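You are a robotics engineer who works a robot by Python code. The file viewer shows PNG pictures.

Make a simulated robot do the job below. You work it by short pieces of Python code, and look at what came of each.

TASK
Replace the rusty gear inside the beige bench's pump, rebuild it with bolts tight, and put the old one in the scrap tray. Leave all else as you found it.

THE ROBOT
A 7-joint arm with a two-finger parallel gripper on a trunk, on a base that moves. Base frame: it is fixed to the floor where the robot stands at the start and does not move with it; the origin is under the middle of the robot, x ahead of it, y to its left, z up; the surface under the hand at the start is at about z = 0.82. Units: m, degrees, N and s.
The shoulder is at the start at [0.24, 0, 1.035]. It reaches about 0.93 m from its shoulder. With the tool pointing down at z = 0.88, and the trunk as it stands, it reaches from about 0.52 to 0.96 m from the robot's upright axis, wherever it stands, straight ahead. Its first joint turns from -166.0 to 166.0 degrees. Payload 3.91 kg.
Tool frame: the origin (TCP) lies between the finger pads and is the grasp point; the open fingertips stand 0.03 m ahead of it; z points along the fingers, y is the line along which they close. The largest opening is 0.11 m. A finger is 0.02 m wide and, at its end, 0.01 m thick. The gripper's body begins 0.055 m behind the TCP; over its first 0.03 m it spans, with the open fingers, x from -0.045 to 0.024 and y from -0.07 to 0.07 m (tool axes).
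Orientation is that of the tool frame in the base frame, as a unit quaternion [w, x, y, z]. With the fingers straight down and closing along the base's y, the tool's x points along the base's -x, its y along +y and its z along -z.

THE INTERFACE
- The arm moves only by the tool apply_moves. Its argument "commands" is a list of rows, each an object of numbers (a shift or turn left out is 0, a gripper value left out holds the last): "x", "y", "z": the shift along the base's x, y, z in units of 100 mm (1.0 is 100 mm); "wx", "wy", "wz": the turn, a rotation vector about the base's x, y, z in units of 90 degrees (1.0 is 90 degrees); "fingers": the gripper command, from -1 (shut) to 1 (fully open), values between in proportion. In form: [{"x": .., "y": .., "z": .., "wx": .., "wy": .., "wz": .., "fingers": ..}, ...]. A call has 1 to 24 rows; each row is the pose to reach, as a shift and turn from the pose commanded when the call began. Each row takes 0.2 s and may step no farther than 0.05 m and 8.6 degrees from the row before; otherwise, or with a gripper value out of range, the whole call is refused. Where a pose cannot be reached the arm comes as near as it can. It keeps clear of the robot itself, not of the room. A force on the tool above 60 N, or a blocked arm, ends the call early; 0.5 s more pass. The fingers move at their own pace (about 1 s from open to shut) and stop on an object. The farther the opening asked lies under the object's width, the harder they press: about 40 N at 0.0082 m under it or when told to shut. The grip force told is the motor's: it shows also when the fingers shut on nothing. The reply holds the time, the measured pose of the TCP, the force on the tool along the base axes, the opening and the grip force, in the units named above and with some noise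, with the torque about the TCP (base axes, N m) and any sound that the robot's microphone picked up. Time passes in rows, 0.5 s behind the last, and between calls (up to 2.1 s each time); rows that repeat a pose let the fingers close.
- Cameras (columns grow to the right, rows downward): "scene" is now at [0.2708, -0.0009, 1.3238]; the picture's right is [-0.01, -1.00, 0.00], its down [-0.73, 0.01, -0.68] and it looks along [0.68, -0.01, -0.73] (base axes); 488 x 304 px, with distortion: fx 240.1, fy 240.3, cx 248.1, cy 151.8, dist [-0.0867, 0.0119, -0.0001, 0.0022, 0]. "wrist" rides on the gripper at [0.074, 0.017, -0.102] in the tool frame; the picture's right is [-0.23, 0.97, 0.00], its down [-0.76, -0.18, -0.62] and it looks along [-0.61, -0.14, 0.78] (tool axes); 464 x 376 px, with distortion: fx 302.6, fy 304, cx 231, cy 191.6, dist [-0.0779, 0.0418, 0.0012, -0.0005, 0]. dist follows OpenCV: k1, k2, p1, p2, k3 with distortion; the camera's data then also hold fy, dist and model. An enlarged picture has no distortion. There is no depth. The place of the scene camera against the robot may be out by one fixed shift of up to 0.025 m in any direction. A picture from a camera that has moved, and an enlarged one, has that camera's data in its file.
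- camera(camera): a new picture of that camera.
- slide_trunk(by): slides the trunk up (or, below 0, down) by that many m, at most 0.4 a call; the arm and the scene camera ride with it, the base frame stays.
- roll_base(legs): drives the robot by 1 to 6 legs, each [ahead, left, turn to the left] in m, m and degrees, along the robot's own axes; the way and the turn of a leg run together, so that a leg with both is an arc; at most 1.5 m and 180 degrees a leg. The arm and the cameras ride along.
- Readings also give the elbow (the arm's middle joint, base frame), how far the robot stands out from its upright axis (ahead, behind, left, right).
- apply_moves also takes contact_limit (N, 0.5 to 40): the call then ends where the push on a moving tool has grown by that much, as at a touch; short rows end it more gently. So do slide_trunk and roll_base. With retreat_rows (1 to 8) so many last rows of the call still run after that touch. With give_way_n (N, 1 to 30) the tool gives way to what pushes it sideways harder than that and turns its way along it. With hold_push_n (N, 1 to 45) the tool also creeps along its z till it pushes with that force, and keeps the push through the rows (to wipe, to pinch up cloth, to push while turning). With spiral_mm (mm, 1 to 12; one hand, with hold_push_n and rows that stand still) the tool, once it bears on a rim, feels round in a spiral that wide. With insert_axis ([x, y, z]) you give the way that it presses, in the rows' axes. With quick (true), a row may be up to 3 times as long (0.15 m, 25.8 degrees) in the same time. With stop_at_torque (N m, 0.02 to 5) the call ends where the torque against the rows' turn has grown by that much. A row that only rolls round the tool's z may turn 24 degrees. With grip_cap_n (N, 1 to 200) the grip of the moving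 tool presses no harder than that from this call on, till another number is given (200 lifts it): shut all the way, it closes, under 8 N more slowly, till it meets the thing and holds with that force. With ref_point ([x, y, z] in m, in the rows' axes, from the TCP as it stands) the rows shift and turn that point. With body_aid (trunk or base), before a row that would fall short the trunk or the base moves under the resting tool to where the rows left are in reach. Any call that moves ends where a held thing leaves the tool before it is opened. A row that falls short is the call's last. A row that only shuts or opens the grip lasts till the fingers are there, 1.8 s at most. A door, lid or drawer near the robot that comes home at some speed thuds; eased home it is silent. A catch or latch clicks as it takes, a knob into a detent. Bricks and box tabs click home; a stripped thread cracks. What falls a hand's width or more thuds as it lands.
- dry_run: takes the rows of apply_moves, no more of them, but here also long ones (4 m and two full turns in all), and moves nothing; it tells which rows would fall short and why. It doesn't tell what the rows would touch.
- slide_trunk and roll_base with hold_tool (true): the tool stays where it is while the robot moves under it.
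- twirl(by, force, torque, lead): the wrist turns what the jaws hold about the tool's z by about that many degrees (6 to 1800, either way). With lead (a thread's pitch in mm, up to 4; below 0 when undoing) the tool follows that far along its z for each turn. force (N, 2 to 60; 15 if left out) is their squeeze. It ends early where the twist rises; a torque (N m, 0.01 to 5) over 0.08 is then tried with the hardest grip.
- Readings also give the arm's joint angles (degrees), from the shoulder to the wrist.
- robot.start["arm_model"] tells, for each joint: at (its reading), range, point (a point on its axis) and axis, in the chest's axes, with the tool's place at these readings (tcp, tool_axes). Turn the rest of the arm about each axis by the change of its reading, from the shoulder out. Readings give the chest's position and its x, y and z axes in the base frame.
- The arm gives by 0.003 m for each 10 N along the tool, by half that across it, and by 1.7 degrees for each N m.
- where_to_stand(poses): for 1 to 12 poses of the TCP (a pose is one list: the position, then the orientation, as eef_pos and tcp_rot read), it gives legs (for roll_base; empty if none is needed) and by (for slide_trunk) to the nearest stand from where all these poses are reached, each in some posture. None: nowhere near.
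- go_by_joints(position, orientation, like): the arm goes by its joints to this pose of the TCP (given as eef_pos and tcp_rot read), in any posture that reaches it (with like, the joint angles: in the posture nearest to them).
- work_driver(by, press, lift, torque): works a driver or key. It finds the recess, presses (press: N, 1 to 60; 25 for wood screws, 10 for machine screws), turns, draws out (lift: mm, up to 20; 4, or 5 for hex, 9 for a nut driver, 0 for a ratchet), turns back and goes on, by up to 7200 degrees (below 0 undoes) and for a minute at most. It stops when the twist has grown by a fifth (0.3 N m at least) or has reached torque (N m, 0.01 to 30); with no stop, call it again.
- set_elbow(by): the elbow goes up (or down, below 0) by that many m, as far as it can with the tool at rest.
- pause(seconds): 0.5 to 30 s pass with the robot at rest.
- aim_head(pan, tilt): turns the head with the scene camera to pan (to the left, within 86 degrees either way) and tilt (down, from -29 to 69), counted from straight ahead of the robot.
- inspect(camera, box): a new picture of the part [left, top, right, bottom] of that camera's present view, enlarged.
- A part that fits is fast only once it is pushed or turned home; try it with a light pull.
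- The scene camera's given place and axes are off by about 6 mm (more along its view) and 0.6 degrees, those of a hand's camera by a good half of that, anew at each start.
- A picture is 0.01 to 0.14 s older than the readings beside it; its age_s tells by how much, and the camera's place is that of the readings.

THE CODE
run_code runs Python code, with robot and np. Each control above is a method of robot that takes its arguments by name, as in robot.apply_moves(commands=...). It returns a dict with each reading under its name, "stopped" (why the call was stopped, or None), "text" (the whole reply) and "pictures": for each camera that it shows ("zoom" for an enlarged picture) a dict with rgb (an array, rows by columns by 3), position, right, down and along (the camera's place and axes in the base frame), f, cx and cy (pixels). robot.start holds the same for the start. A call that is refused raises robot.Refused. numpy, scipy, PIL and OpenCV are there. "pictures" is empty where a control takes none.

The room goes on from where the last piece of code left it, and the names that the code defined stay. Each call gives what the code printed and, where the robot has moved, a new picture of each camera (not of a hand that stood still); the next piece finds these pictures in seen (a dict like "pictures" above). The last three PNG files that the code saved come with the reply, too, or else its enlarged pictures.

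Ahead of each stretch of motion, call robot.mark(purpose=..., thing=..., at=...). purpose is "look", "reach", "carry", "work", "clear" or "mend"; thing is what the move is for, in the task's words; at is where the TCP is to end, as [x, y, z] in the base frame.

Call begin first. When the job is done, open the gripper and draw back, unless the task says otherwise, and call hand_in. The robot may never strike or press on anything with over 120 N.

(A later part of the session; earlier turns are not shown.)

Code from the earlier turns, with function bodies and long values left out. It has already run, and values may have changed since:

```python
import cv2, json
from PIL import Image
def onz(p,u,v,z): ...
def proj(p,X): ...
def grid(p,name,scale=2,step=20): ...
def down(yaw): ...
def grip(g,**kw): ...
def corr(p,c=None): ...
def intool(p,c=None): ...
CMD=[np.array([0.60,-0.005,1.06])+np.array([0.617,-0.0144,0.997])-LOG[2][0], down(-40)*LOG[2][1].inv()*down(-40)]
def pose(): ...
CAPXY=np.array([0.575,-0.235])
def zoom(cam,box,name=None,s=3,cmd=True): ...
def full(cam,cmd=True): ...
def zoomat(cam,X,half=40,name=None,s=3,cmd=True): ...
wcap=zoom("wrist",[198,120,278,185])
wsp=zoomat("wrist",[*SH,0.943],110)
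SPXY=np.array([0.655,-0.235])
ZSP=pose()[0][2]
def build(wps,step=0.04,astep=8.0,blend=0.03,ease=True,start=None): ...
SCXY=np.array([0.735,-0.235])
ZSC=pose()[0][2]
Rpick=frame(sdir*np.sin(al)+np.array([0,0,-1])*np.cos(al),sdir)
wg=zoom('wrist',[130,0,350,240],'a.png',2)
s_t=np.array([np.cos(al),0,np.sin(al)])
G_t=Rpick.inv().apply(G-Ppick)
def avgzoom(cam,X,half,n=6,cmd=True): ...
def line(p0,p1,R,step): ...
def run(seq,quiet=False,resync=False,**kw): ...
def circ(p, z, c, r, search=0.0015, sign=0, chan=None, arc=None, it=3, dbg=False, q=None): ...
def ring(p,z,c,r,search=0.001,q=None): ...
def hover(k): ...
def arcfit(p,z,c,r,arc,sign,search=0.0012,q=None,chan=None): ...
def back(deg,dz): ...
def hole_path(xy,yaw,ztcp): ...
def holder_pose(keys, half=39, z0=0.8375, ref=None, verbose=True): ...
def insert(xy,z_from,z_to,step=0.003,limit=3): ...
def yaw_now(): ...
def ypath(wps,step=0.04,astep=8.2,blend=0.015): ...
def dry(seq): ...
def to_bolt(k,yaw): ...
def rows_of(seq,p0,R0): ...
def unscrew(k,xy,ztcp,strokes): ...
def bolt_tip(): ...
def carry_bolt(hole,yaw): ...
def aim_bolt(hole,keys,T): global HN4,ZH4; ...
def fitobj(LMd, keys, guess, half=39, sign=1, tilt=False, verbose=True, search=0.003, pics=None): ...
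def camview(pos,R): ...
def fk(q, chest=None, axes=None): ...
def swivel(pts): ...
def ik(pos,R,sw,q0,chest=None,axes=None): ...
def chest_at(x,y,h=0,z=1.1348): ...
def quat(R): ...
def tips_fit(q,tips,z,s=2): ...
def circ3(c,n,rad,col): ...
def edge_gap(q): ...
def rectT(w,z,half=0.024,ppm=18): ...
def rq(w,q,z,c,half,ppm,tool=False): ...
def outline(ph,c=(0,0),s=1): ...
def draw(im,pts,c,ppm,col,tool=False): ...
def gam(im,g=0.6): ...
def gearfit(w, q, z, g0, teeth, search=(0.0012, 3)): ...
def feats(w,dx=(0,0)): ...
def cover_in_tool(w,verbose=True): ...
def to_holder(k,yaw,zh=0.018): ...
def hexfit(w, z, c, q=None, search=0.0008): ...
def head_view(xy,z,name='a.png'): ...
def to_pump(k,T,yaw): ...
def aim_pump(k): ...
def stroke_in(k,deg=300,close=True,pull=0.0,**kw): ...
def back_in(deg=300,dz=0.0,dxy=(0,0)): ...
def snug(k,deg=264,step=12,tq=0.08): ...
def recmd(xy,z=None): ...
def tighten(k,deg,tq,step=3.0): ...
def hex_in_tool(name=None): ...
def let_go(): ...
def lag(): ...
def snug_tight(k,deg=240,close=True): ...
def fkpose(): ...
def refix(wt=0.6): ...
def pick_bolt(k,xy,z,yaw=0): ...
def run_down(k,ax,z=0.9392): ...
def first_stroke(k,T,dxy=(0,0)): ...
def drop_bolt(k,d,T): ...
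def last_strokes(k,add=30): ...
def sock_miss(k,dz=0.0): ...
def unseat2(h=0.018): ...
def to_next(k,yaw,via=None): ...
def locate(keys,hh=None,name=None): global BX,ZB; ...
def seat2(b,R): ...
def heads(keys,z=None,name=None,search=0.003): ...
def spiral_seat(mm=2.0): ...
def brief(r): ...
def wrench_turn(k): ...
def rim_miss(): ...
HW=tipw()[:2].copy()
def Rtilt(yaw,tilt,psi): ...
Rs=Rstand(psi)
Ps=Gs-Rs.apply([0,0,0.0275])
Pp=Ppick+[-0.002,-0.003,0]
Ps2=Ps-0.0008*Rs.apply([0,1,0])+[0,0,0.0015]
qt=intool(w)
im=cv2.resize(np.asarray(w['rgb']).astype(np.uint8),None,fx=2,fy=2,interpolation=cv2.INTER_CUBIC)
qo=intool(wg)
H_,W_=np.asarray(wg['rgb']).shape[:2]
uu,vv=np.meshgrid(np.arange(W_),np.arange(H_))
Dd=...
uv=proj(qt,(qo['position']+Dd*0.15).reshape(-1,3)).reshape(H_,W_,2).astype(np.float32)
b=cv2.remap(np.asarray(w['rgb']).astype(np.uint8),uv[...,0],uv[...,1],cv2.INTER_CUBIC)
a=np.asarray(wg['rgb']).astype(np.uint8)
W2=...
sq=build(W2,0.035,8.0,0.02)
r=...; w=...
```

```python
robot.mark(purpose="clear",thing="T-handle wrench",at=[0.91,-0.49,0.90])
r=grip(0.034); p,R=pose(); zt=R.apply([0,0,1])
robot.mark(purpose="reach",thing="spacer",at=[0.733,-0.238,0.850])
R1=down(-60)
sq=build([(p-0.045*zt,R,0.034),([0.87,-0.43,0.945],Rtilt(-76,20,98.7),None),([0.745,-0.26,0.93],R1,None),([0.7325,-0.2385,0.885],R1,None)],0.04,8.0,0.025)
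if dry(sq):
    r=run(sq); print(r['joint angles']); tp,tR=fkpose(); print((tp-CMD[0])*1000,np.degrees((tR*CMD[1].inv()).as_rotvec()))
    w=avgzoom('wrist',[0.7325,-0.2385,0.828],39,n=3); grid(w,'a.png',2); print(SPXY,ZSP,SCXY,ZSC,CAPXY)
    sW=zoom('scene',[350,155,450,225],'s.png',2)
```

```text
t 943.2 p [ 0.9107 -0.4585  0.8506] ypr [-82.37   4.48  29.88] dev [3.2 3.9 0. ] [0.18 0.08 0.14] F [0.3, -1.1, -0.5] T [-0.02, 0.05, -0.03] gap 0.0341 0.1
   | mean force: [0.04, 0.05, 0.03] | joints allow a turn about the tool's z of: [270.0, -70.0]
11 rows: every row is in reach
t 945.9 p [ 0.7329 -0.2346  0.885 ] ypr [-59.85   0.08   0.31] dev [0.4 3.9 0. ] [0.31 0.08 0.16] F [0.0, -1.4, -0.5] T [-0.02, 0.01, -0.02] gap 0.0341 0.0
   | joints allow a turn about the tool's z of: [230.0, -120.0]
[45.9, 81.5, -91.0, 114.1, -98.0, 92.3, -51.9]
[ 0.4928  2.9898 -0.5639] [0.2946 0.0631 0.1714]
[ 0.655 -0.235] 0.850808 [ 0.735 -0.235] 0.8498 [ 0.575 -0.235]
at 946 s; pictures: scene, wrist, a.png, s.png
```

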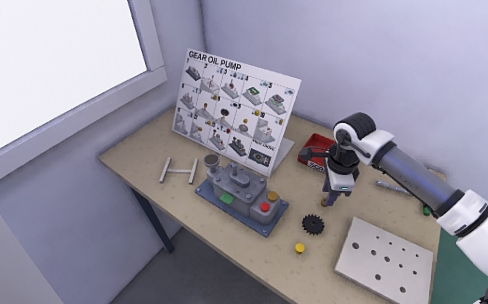

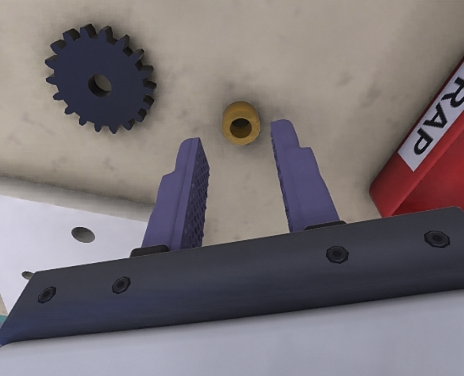

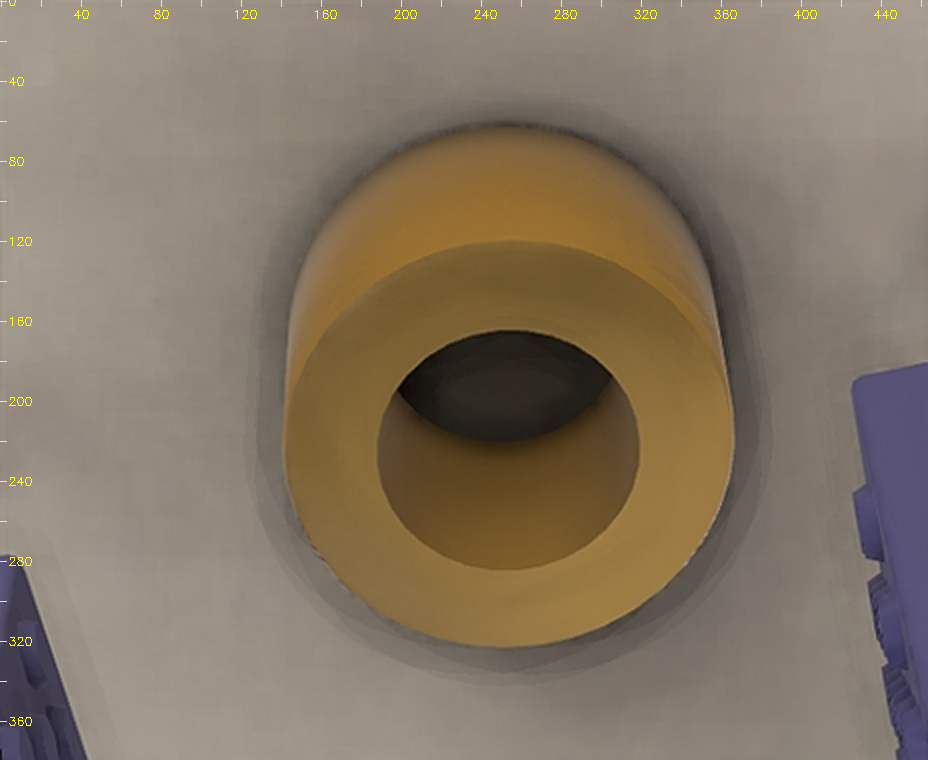

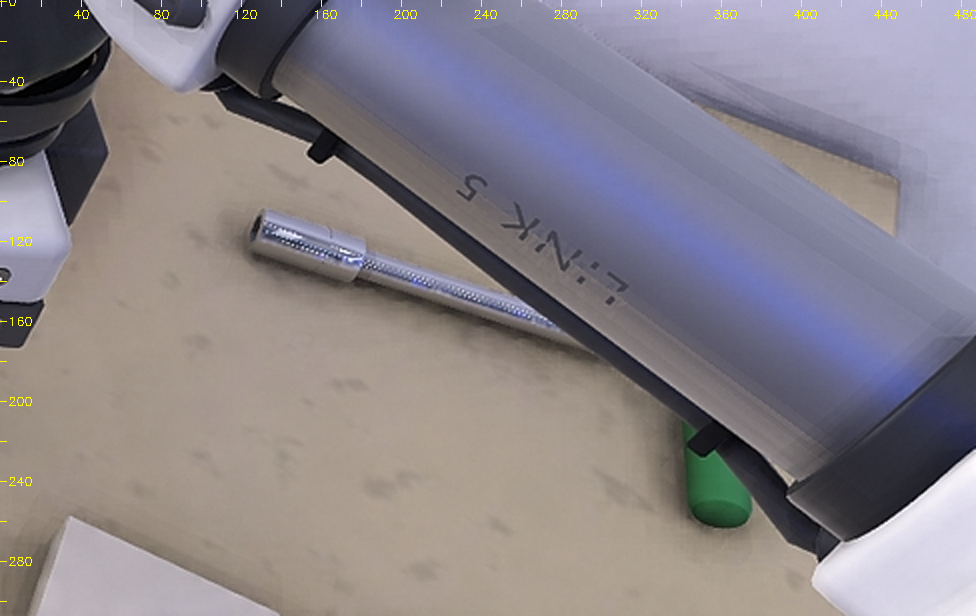

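```python
q=corr(w); cam=q['position']
for z_ in (0.831,0.833,0.835):
    c,r_,e=circ(w,z_,onz(q,254,225,z_),0.0064,search=0.001,it=4); c2,r2,e2=circ(w,z_,c.tolist()+[z_],0.011,search=0.001,it=4); print(z_,c,round(r_*2000,2),c2,round(r2*2000,2))
a0=np.degrees(np.arctan2(*(cam[:2]-c)[::-1])); cb,_=arcfit(w,0.819,c,r2,[(a0-60,a0+60)],0,search=0.002); print('bottom',cb)
```

```text
0.831 [ 0.7351 -0.2401] 12.94 [ 0.7351 -0.24  ] 21.91
0.833 [ 0.7347 -0.2391] 12.78 [ 0.7347 -0.239 ] 21.63
0.835 [ 0.7343 -0.2382] 12.61 [ 0.7343 -0.2381] 21.36
bottom [ 0.7344 -0.2388]
at 946 s; pictures: none, as the robot has not moved
```

```python
R=down(-60); tg=np.array([0.7346,-0.2389,0.852])
r=run(build([(np.r_[tg[:2],0.872],R,None),(tg,R,None)],0.008,8.0,0.004,ease=False),contact_limit=4)
if not r['stopped']:
    r=grip(0.0)
    SHF=np.array([0.6115,-0.0165])
    robot.mark(purpose="carry",thing="spacer onto the drive shaft",at=[*map(float,SHF),0.952])
    if 0.018<r['finger_gap']<0.023:
        sq=build([(tg+[-0.005,0.005,0.06],R,None),([0.68,-0.16,1.0],R,None),([0.62,-0.035,1.03],R,None),(np.r_[SHF,1.012],R,None)],0.04,8.0,0.025)
        if dry(sq):
            r=run(sq); print(r['joint angles'])
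            w=avgzoom('wrist',np.r_[SHF,0.975],55,n=3); grid(w,'a.png',2); qt=intool(w)
            cT,r_,e=circ(w,0.0185,[0,0,0.0185],0.00637,search=0.002,it=5,q=qt); print('bore in tool',cT*1000,r_*2000,e)
            cS,s_=ring(w,0.954,SHF,0.0048,search=0.003); print('shaft',cS,s_)
            hh=heads(['FL','BR'],search=0.004); locate(['FL','BR'],hh)
```

```text
t 947.6 p [ 0.7364 -0.2354  0.8517] ypr [-59.75   0.13   0.47] dev [ 1.8  3.5 -0.3] [0.47 0.13 0.25] F [0.8, 0.0, -1.2] T [-0.01, -0.01, -0.01] gap 0.0341 0.1
   | joints allow a turn about the tool's z of: [230.0, -120.0]
t 948.4 p [ 0.7364 -0.2354  0.8517] ypr [-59.75   0.13   0.47] dev [ 1.8  3.5 -0.3] [0.47 0.13 0.25] F [-0.8, -1.4, 0.9] T [-0.01, -0.01, 0.02] gap 0.0195 39.8
   | mean force: [0.12, -0.06, 0.14] | joints allow a turn about the tool's z of: [230.0, -120.0]
10 rows: every row is in reach
t 950.9 p [ 0.6132 -0.0125  1.0126] ypr [-59.75  -0.07   0.36] dev [1.7 4.  0.6] [ 0.36 -0.07  0.25] F [-0.2, 0.5, -0.5] T [-0.01, -0.01, -0.03] gap 0.0195 40.2
   | joints allow a turn about the tool's z of: [200.0, -150.0]
[12.9, 97.3, -81.4, 112.9, -80.0, 94.7, -19.0]
bore in tool [1.3844 0.0738] 12.721853531557265 1.845080824825797e-05
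shaft [ 0.6122 -0.0171] 3.557163321158826
   FL [0.5811 0.0171] [ 0.   -0.49] 9.08
   BR [ 0.6434 -0.0816] [-0.33 -1.59] 7.19
  z 0.9116 rot -0.07 {'FR': [0.581, -0.0806], 'BR': [0.643, -0.0807], 'BL': [0.6431, 0.0173], 'FL': [0.5811, 0.0174]}
at 951 s; pictures: scene, wrist, a.png
```

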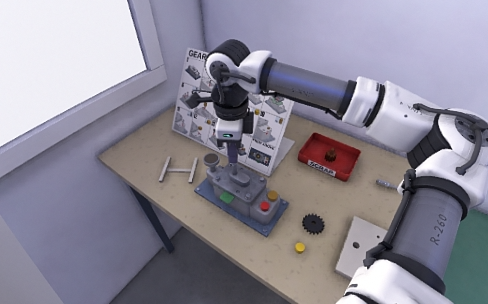

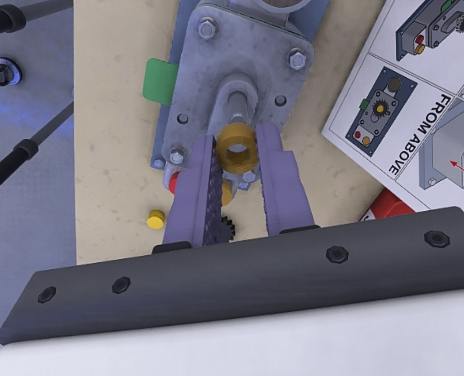

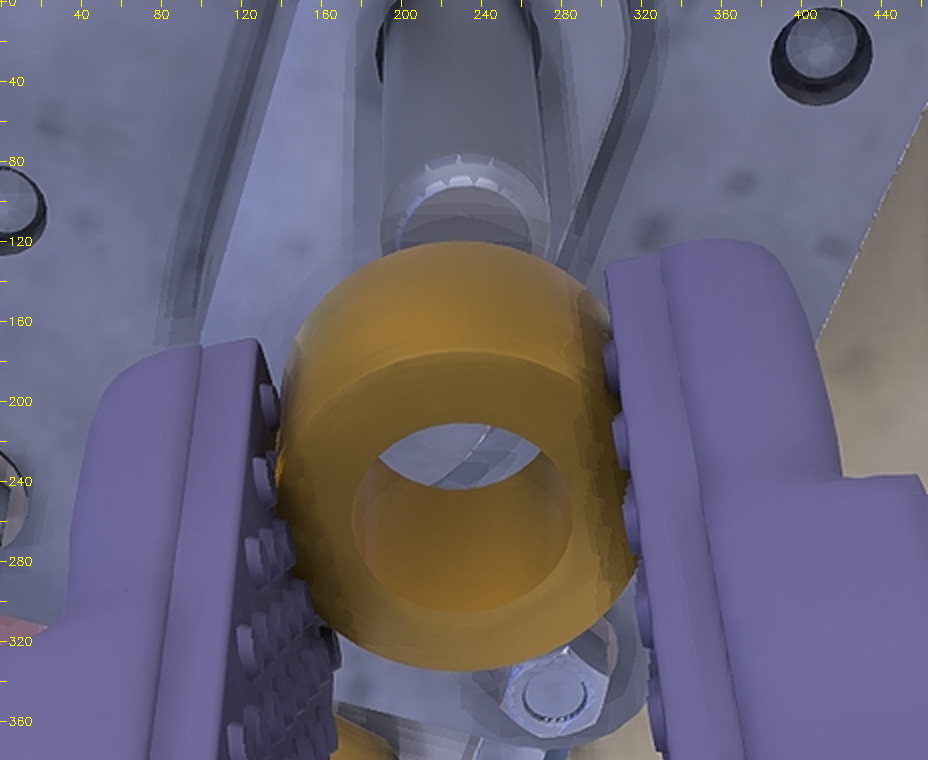

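```python
SHF=np.array([0.6121,-0.0166]); R=down(-60); xy=SHF-R.apply([0.0012,0.00005,0])[:2]
r=run(build([(np.r_[xy,1.004],R,None),(np.r_[xy,0.993],R,None)],0.01,8.0,0.003,ease=False))
r=run(line(pose()[0],np.r_[xy,0.949],R,0.003),contact_limit=4); print(pose()[0])
w=zoomat('wrist',pose()[0]+[0,0,-0.02],60,'a.png',2)
```

```text
t 951.6 p [ 0.6146 -0.0136  0.9938] ypr [-59.75  -0.03   0.51] dev [2.  4.  0.8] [ 0.51 -0.03  0.25] F [0.2, -0.3, 0.0] T [0.02, -0.01, 0.0] gap 0.0195 39.4
   | joints allow a turn about the tool's z of: [200.0, -150.0]
t 955.3 p [ 0.6151 -0.0153  0.9534] ypr [-59.75  -0.01   0.26] dev [2.4 2.4 0. ] [ 0.26 -0.02  0.25] F [0.0, 0.1, 1.6] T [-0.02, -0.01, 0.02] gap 0.0195 41.0
   | joints allow a turn about the tool's z of: [190.0, -150.0] | stopped in row 15: the force on the tool changed by as much as was asked; the commanded pose now lies on the row's line, as far along as the tool got
[ 0.6127 -0.0177  0.9534]
at 955 s; pictures: scene, wrist, a.png
```

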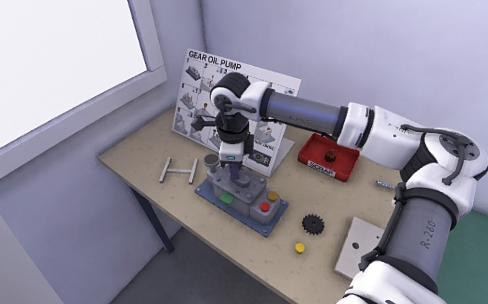

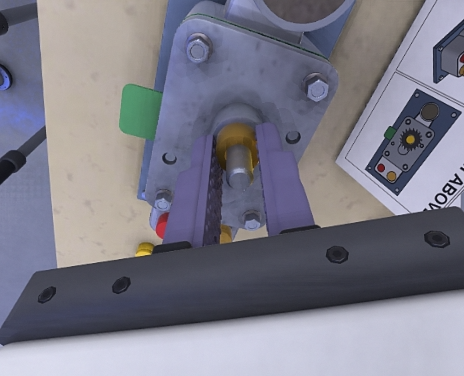

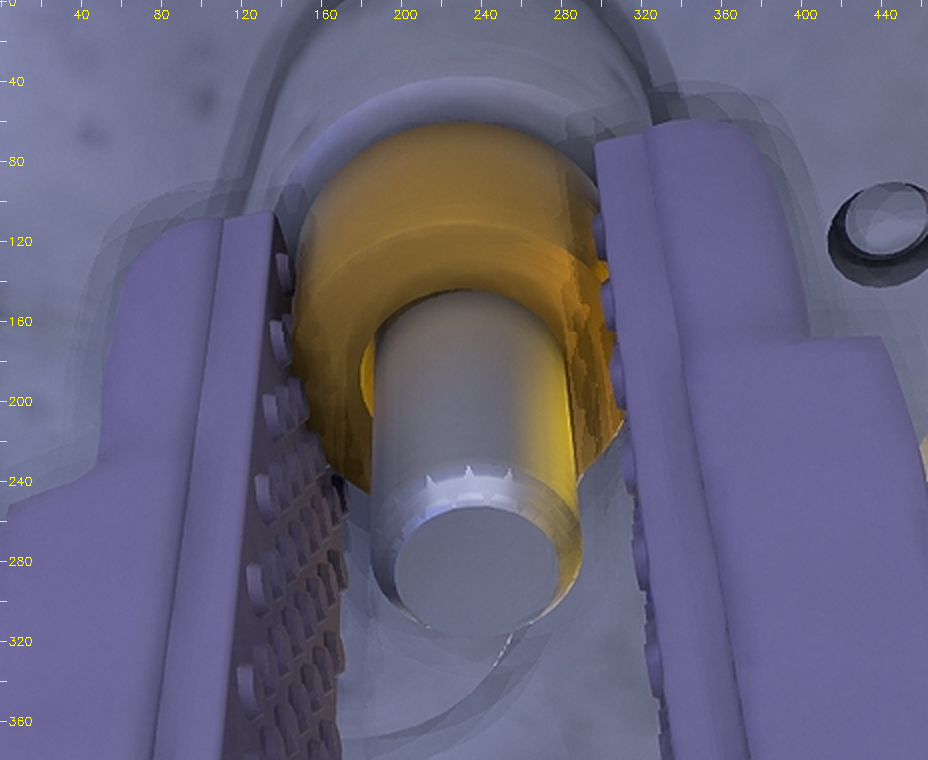

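```python
robot.mark(purpose="clear",thing="spacer",at=[0.6127,-0.0177,0.995])
r=grip(0.034); p,R=pose()
robot.mark(purpose="reach",thing="sprocket",at=[0.6545,-0.239,0.8515])
R1=down(-28.5)
sq=build([(p+[0,0,0.045],R,0.034),([0.63,-0.10,1.0],down(-50),0.072),([0.654,-0.225,0.95],R1,None),([0.6545,-0.239,0.885],R1,None)],0.04,8.0,0.022)
if dry(sq):
    r=run(sq); print(r['joint angles'])
    w=avgzoom('wrist',[0.6545,-0.239,0.828],65,n=3); q=corr(w)
    for z_ in (0.828,0.830,0.832):
        c,r_,e=circ(w,z_,[0.6545,-0.239,z_],0.0064,search=0.003,it=5); print(z_,c,round(r_*2000,2),e)
    im=gam(rq(w,q,0.830,c,0.036,12),0.6); a=np.radians(-28.5+90); u=np.array([np.cos(a),np.sin(a)]); v=np.array([-u[1],u[0]])
    for s_ in (-1,1): draw(im,np.array([c+s_*0.03*u+0.01*v,c+s_*0.03*u-0.01*v]),c,12,(255,0,0))
    Image.fromarray(im).save('a.png')
    Image.fromarray(np.hstack([np.asarray(wsp['rgb']).astype(np.uint8)[:376,:464],np.asarray(wcap['rgb']).astype(np.uint8)[:376,:464]])).save('b.png'); print(wsp.get('cmd'),wcap.get('cmd'))
```

```text
t 955.8 p [ 0.6151 -0.0153  0.9534] ypr [-59.75  -0.01   0.26] dev [ 2.4  2.4 -0.1] [ 0.26 -0.02  0.25] F [-0.4, -0.1, -0.5] T [0.0, -0.03, -0.01] gap 0.0343 0.0
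   | mean force: [0.23, 0.38, 0.05] | joints allow a turn about the tool's z of: [190.0, -150.0]
10 rows: every row is in reach
t 958.2 p [ 0.657  -0.2353  0.886 ] ypr [-28.24   0.33   0.08] dev [2.5 3.7 1. ] [0.08 0.33 0.26] F [-0.7, -1.4, -1.5] T [0.01, 0.0, -0.02] gap 0.0725 0.0
   | joints allow a turn about the tool's z of: [250.0, -100.0]
[50.6, 84.1, -94.3, 128.2, -97.0, 90.1, -73.7]
0.828 [ 0.6523 -0.2384] 12.74 2.8652988090206114e-05
0.83 [ 0.6516 -0.2378] 12.58 2.6127493684865045e-05
0.832 [ 0.6508 -0.2372] 12.43 2.8331808414731353e-05
(array([ 0.6145, -0.0132,  0.9645]), Rotation.from_matrix(array([[-0.8788,  0.4772,  0.    ],
                            [ 0.4772,  0.8788,  0.    ],
                            [ 0.    ,  0.    , -1.    ]]))) (array([ 0.575, -0.235,  0.85 ]), Rotation.from_matrix(array([[-0.766 ,  0.6428,  0.    ],
                            [ 0.6428,  0.766 ,  0.    ],
                            [ 0.    ,  0.    , -1.    ]])))
at 958 s; pictures: scene, wrist, a.png, b.png
```

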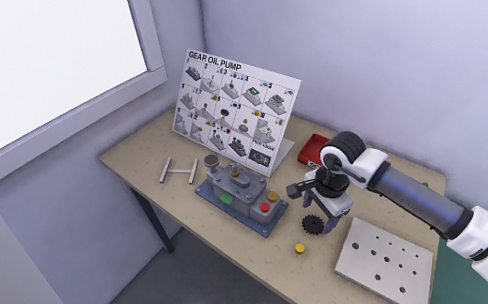

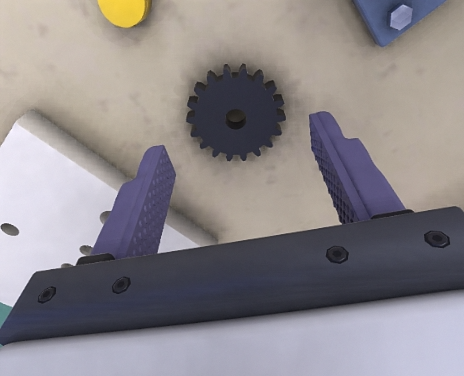

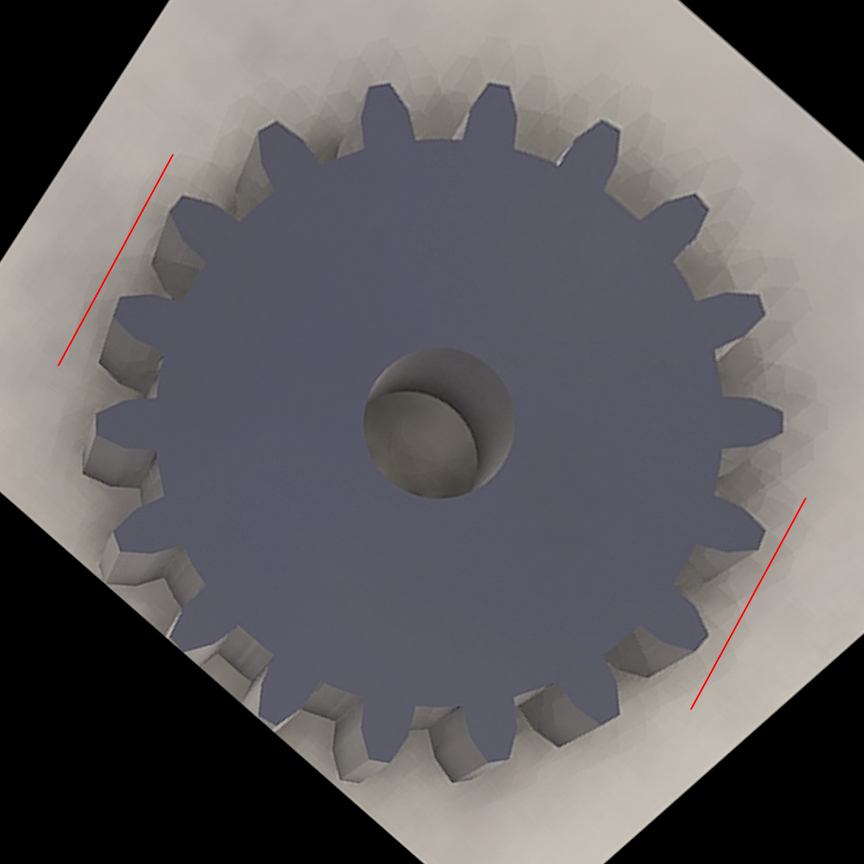

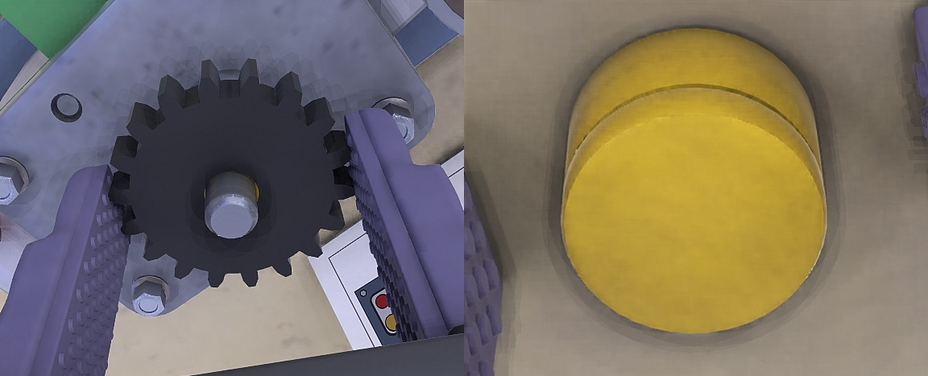

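```python
R=down(-29.5); tg=np.array([0.6523,-0.2384,0.8505])
r=run(build([(np.r_[tg[:2],0.872],R,None),(tg,R,None)],0.008,8.0,0.004,ease=False),contact_limit=4)
if not r['stopped']:
    r=grip(0.0)
    robot.mark(purpose="carry",thing="sprocket onto the drive shaft",at=[*map(float,SHF),0.966])
    if 0.05<r['finger_gap']<0.06:
        sq=build([(tg+[-0.002,0.003,0.07],R,None),([0.64,-0.17,1.0],R,None),([0.615,-0.04,1.02],R,None),(np.r_[SHF,1.0],R,None)],0.04,8.0,0.022)
        if dry(sq):
            r=run(sq); print(r['joint angles'])
            w=avgzoom('wrist',np.r_[SHF,0.97],75,n=3); grid(w,'a.png',2); qt=intool(w)
            cT,r_,e=circ(w,0.0228,[0,0,0.0228],0.00637,search=0.002,it=5,q=qt); print('bore in tool',cT*1000,r_*2000,e)
            hh=heads(['FL','BL','FR'],search=0.003,name='b.png')
```

```text
t 960.0 p [ 0.6541 -0.2348  0.8508] ypr [-29.44   0.41   0.23] dev [1.8 3.6 0.3] [0.23 0.41 0.07] F [0.1, -0.2, -0.4] T [0.0, 0.04, 0.02] gap 0.0725 0.1
   | joints allow a turn about the tool's z of: [250.0, -100.0]
t 961.2 p [ 0.654  -0.2349  0.8508] ypr [-29.44   0.41   0.23] dev [1.7 3.5 0.3] [0.23 0.41 0.07] F [-0.7, -1.0, 0.2] T [0.02, 0.0, -0.02] gap 0.0564 39.9
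   | mean force: [0.0, -0.09, -0.08] | joints allow a turn about the tool's z of: [250.0, -100.0]
10 rows: every row is in reach
t 963.6 p [ 0.6142 -0.0126  1.0003] ypr [-29.44   0.41   0.23] dev [2.1 4.  0.3] [0.23 0.41 0.07] F [-0.1, -0.1, -1.1] T [0.0, 0.0, 0.02] gap 0.0564 39.4
   | joints allow a turn about the tool's z of: [230.0, -120.0]
[12.7, 94.8, -82.1, 113.2, -82.3, 95.1, -49.4]
bore in tool [-0.4238 -0.0874] 12.856052342311777 3.479539572802913e-05
   FL [0.5818 0.0172] [ 0.67 -0.16] 7.48
   BL [0.6438 0.0175] [0.67 0.25] 9.11
   FR [ 0.5818 -0.0808] [ 0.79 -0.16] 7.84
at 964 s; pictures: scene, wrist, a.png, b.png
```

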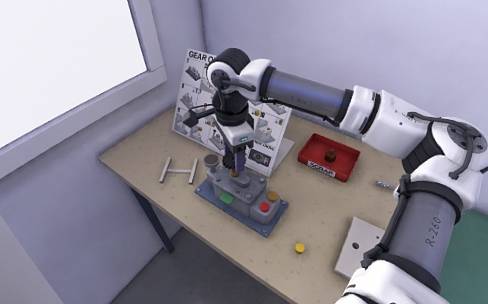

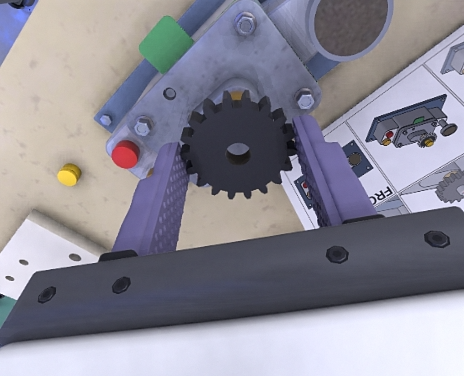

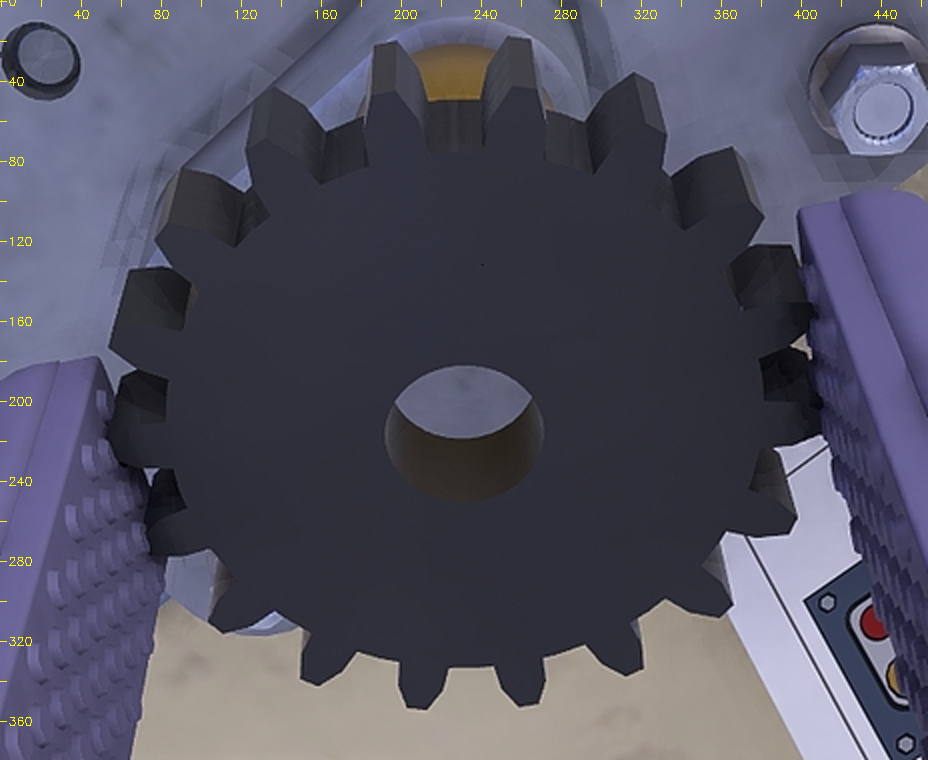

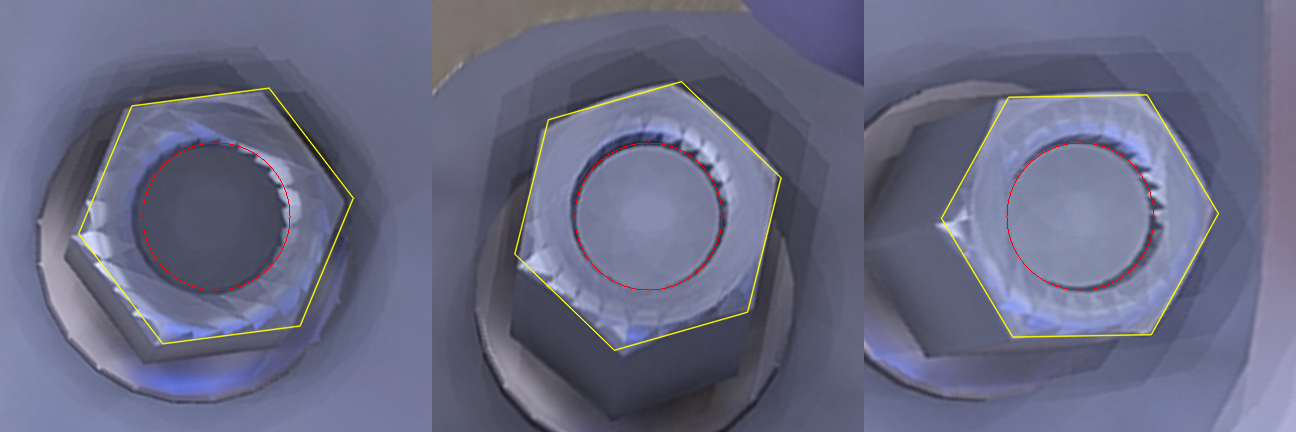

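```python
SHF=np.array([0.6128,-0.0166]); R=down(-29.5); xy=SHF-R.apply([-0.0001,-0.00005,0])[:2]
r=insert(xy,0.994,0.962,step=0.003,limit=4); print(pose()[0])
w=zoomat('wrist',pose()[0]+[0,0,-0.02],75,'a.png',2)
```

```text
t 966.7 p [ 0.6138 -0.0133  0.9675] ypr [-29.44   0.41   0.23] dev [1.  3.2 0. ] [0.23 0.41 0.07] F [1.1, -0.2, 0.8] T [0.02, 0.02, -0.02] gap 0.0564 39.9
   | joints allow a turn about the tool's z of: [230.0, -120.0] | stopped in row 12: the force on the tool changed by as much as was asked; the commanded pose now lies on the row's line, as far along as the tool got
[ 0.6127 -0.0165  0.9675]
at 967 s; pictures: scene, wrist, a.png
```

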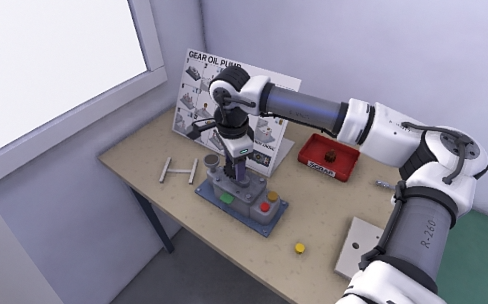

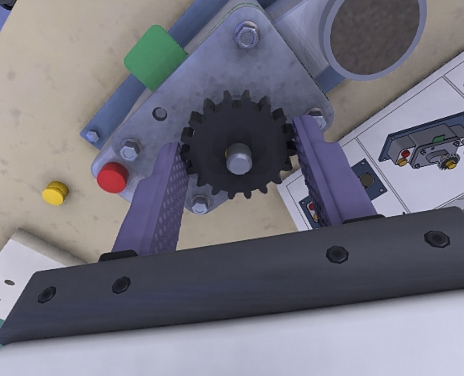

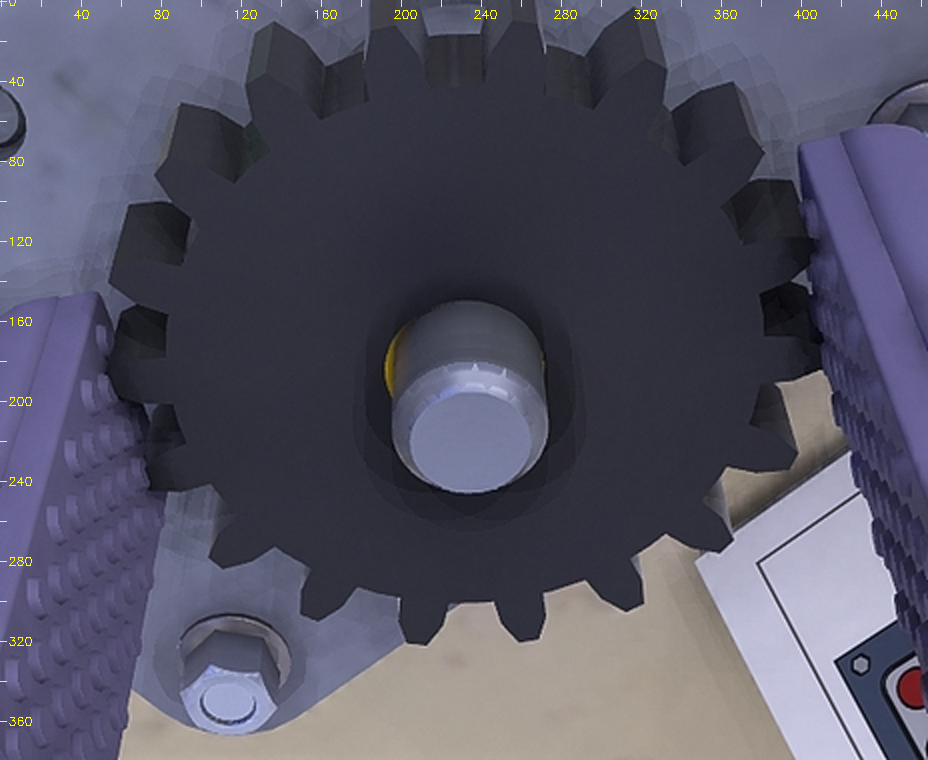

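```python
def stickout(w_):
    qt=intool(w_); best=[]
    z0=w_['cmd'][0][2]-0.955
    cS,s_=ring(w_,z0,[0,0],0.0048,search=0.003,q=qt)
    # tooth tips of the top face give the sprocket's height through their radius
    return z0,cS*1000
for w_ in (wsp,w):
    print(w_['cmd'][0],stickout(w_))
a=gam(rq(wsp,intool(wsp),wsp['cmd'][0][2]-0.9455,[0,0],0.033,7,True),0.5); b=gam(rq(w,intool(w),w['cmd'][0][2]-0.9455,[0,0],0.033,7,True),0.5)
for im in (a,b): cv2.circle(im,(231,231),int(29*7),(255,0,0),1); cv2.circle(im,(231,231),int(6.4*7),(255,0,0),1)
Image.fromarray(np.hstack([a,b])).save('b.png')
robot.mark(purpose="clear",thing="sprocket",at=[0.6127,-0.0165,1.0])
r=grip(0.072); p,R=pose()
robot.mark(purpose="reach",thing="yellow collar",at=[0.573,-0.2385,0.851])
R1=down(-40)
sq=build([(p+[0,0,0.04],R,0.072),([0.595,-0.11,1.0],down(-35),0.036),([0.574,-0.225,0.95],R1,None),([0.573,-0.2385,0.885],R1,None)],0.04,8.0,0.022)
if dry(sq):
    r=run(sq); print(r['joint angles'])
    w=avgzoom('wrist',[0.573,-0.2385,0.828],39,n=3); grid(w,'a.png',2)
```

```text
[ 0.6145 -0.0132  0.9645] (np.float64(0.009500000000000286), array([-0.125 ,  0.1786]))
[ 0.6127 -0.0165  0.9675] (np.float64(0.012542946802372446), array([-0.3571,  0.25  ]))
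t 967.2 p [ 0.6138 -0.0134  0.9674] ypr [-29.44   0.41   0.23] dev [ 1.1  3.1 -0.1] [0.23 0.41 0.07] F [0.2, -0.4, 0.5] T [0.0, 0.05, 0.0] gap 0.0723 0.1
   | mean force: [0.11, 0.17, 0.23] | joints allow a turn about the tool's z of: [230.0, -120.0]
10 rows: every row is in reach
t 969.6 p [ 0.5742 -0.2359  0.8844] ypr [-39.62   0.18   0.19] dev [ 1.2  2.6 -0.6] [0.19 0.18 0.38] F [1.1, 0.1, 0.0] T [-0.01, 0.03, 0.0] gap 0.0364 0.0
   | joints allow a turn about the tool's z of: [230.0, -120.0]
[53.6, 85.5, -96.7, 142.3, -97.8, 89.4, -51.2]
at 970 s; pictures: scene, wrist, b.png, a.png
```

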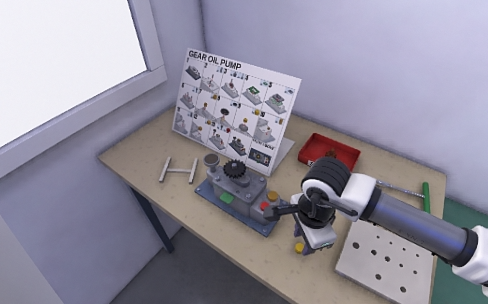

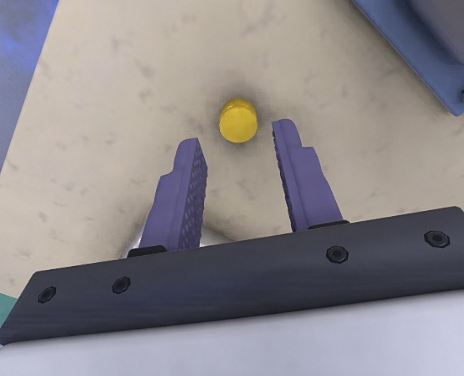

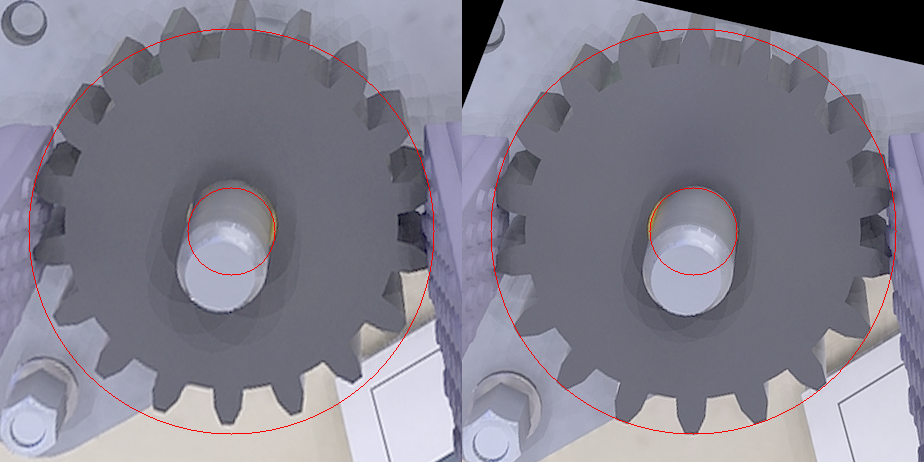

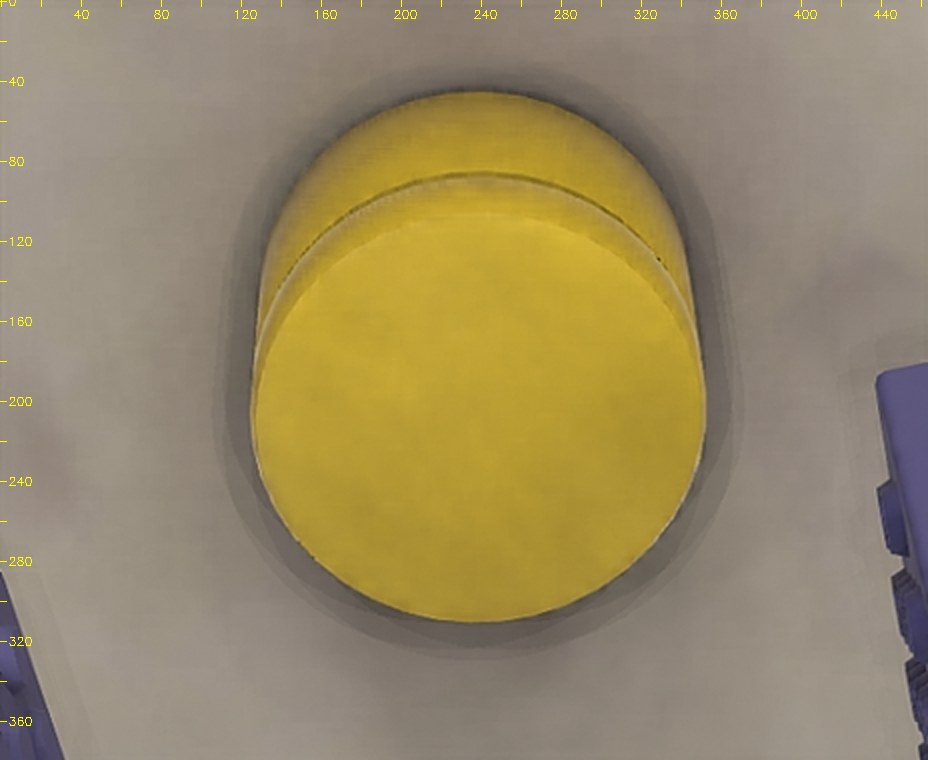

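```python
q=corr(w); cam=q['position']; c0=onz(q,238,208,0.834); a0=np.degrees(np.arctan2(*(cam[:2]-c0[:2])[::-1]))
cb,_=arcfit(w,0.8195,c0[:2],0.0108,[(a0-60,a0+60)],0,search=0.002); print('bottom',cb)
for z_ in (0.833,0.8345,0.836):
    c,_=arcfit(w,z_,onz(q,238,208,z_)[:2],0.0107,[(a0+95,a0+265)],0,search=0.0015); print(z_,c)
R=down(-40); tg=np.r_[cb,0.8515]
r=run(build([(np.r_[tg[:2],0.872],R,None),(tg,R,None)],0.008,8.0,0.004,ease=False),contact_limit=4)
if not r['stopped']:
    r=grip(0.0)
    robot.mark(purpose="carry",thing="yellow collar onto the drive shaft",at=[*map(float,SHF),0.978])
    if 0.018<r['finger_gap']<0.024:
        sq=build([(tg+[0.002,0.003,0.07],R,None),([0.585,-0.17,1.0],R,None),([0.608,-0.04,1.025],R,None),(np.r_[SHF,1.012],R,None)],0.04,8.0,0.022)
        if dry(sq):
            r=run(sq); print(r['joint angles'])
            w=avgzoom('wrist',np.r_[SHF,0.975],60,n=3); grid(w,'a.png',2); qt=intool(w)
            cB,s_=arcfit(w,0.0322,[0,0],0.0108,[(-40,55)],0,q=qt,search=0.0025); print('bottom in tool',cB*1000,s_)
            cT,s_=arcfit(w,0.0172,[0,0],0.0107,[(140,240)],0,q=qt,search=0.0025); print('top in tool',cT*1000,s_)
            cS,s_=ring(w,0.955,SHF,0.0048,search=0.003); print('shaft',cS,s_)
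            hh=heads(['FL','BL','FR'],search=0.003); locate(['FL','BL','FR'],hh)
```

```text
bottom [ 0.573  -0.2378]
0.833 [ 0.5733 -0.2381]
0.8345 [ 0.5727 -0.2375]
0.836 [ 0.5722 -0.2368]
t 971.4 p [ 0.5758 -0.2342  0.852 ] ypr [-39.62   0.07   0.15] dev [2.7 3.5 0.5] [0.15 0.07 0.38] F [-0.2, -0.2, 1.0] T [0.0, 0.0, 0.0] gap 0.0364 0.2
   | joints allow a turn about the tool's z of: [230.0, -120.0]
t 972.2 p [ 0.5757 -0.2342  0.8518] ypr [-39.62   0.07   0.15] dev [2.6 3.5 0.3] [0.15 0.07 0.38] F [-0.7, 0.5, 0.9] T [-0.01, 0.0, 0.05] gap 0.021 39.7
   | mean force: [-0.31, -0.14, -0.13] | joints allow a turn about the tool's z of: [230.0, -120.0]
10 rows: every row is in reach
t 974.7 p [ 0.6163 -0.014   1.0124] ypr [-39.62   0.07   0.15] dev [3.5 2.6 0.4] [0.15 0.07 0.38] F [0.0, -0.4, 0.3] T [0.03, 0.03, -0.01] gap 0.0203 40.1
   | joints allow a turn about the tool's z of: [220.0, -130.0]
[12.8, 96.8, -82.0, 112.5, -80.4, 94.6, -39.6]
bottom in tool [0.5 0. ] 72.3
top in tool [0.9167 0.0833] 26.3
shaft [ 0.6115 -0.0134] 3.784706262682916
   FL [0.5817 0.0172] [ 0.61 -0.18] 8.59
   BL [0.644  0.0169] [ 0.92 -0.4 ] 9.43
   FR [ 0.5814 -0.0814] [ 0.4  -0.73] 8.43
  z 0.9114 rot -0.2 {'FR': [0.5813, -0.0807], 'BR': [0.6433, -0.0809], 'BL': [0.6436, 0.0171], 'FL': [0.5816, 0.0173]}
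at 975 s; pictures: scene, wrist, a.png
```

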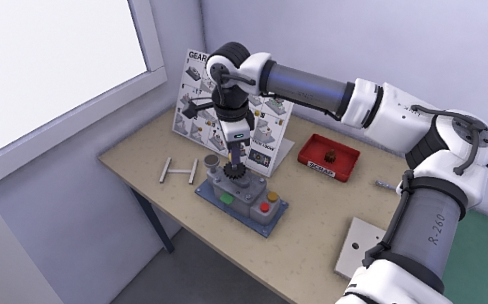

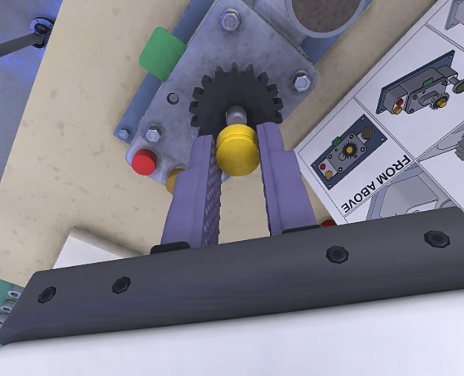

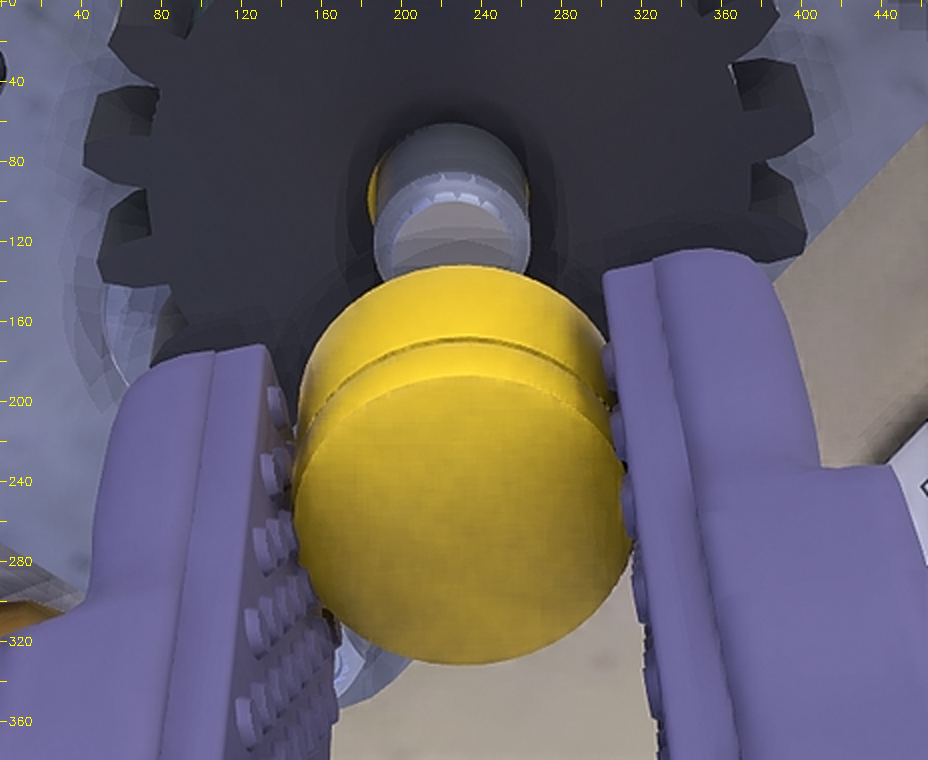

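```python
q=corr(w); cam=q['position']; a0=np.degrees(np.arctan2(*(cam[:2]-SHF)[::-1]))
c1,s1=arcfit(w,0.9453,[0.6125,-0.0168],0.006,[(a0-60,a0+60)],0,search=0.0012); c2,s2=arcfit(w,0.955,[0.6125,-0.0168],0.0047,[(a0-70,a0+70)],0,search=0.0008); print(c1,s1,c2,s2)
SHF=np.array([0.6125,-0.0168]); R=down(-40); xy=SHF-R.apply([0.0006,0.0,0])[:2]
r=run(build([(np.r_[xy,1.004],R,None),(np.r_[xy,0.993],R,None)],0.01,8.0,0.003,ease=False))
r=run(line(pose()[0],np.r_[xy,0.975],R,0.002),contact_limit=4); print(pose()[0])
w=zoomat('wrist',pose()[0]+[0,0,-0.025],55,'a.png',2); s=zoomat('scene',np.r_[SHF,0.95],40,'s.png',2)
```

```text
[ 0.6123 -0.0167] 15.0 [ 0.6127 -0.0172] 15.1
t 975.5 p [ 0.6156 -0.0133  0.9934] ypr [-39.62   0.07   0.15] dev [2.6 3.9 0.4] [0.15 0.07 0.38] F [0.6, -0.3, 0.6] T [-0.01, 0.01, -0.05] gap 0.0203 40.5
   | joints allow a turn about the tool's z of: [220.0, -130.0]
t 978.0 p [ 0.6152 -0.0137  0.9785] ypr [-39.62   0.07   0.15] dev [2.2 3.5 0. ] [0.15 0.07 0.38] F [-0.9, 0.3, 0.7] T [0.03, -0.01, 0.01] gap 0.0203 40.5
   | joints allow a turn about the tool's z of: [220.0, -130.0] | heard: snap | stopped in row 10: the force on the tool changed by as much as was asked; the commanded pose now lies on the row's line, as far along as the tool got
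[ 0.613  -0.0172  0.9785]
at 978 s; pictures: scene, wrist, a.png, s.png
```

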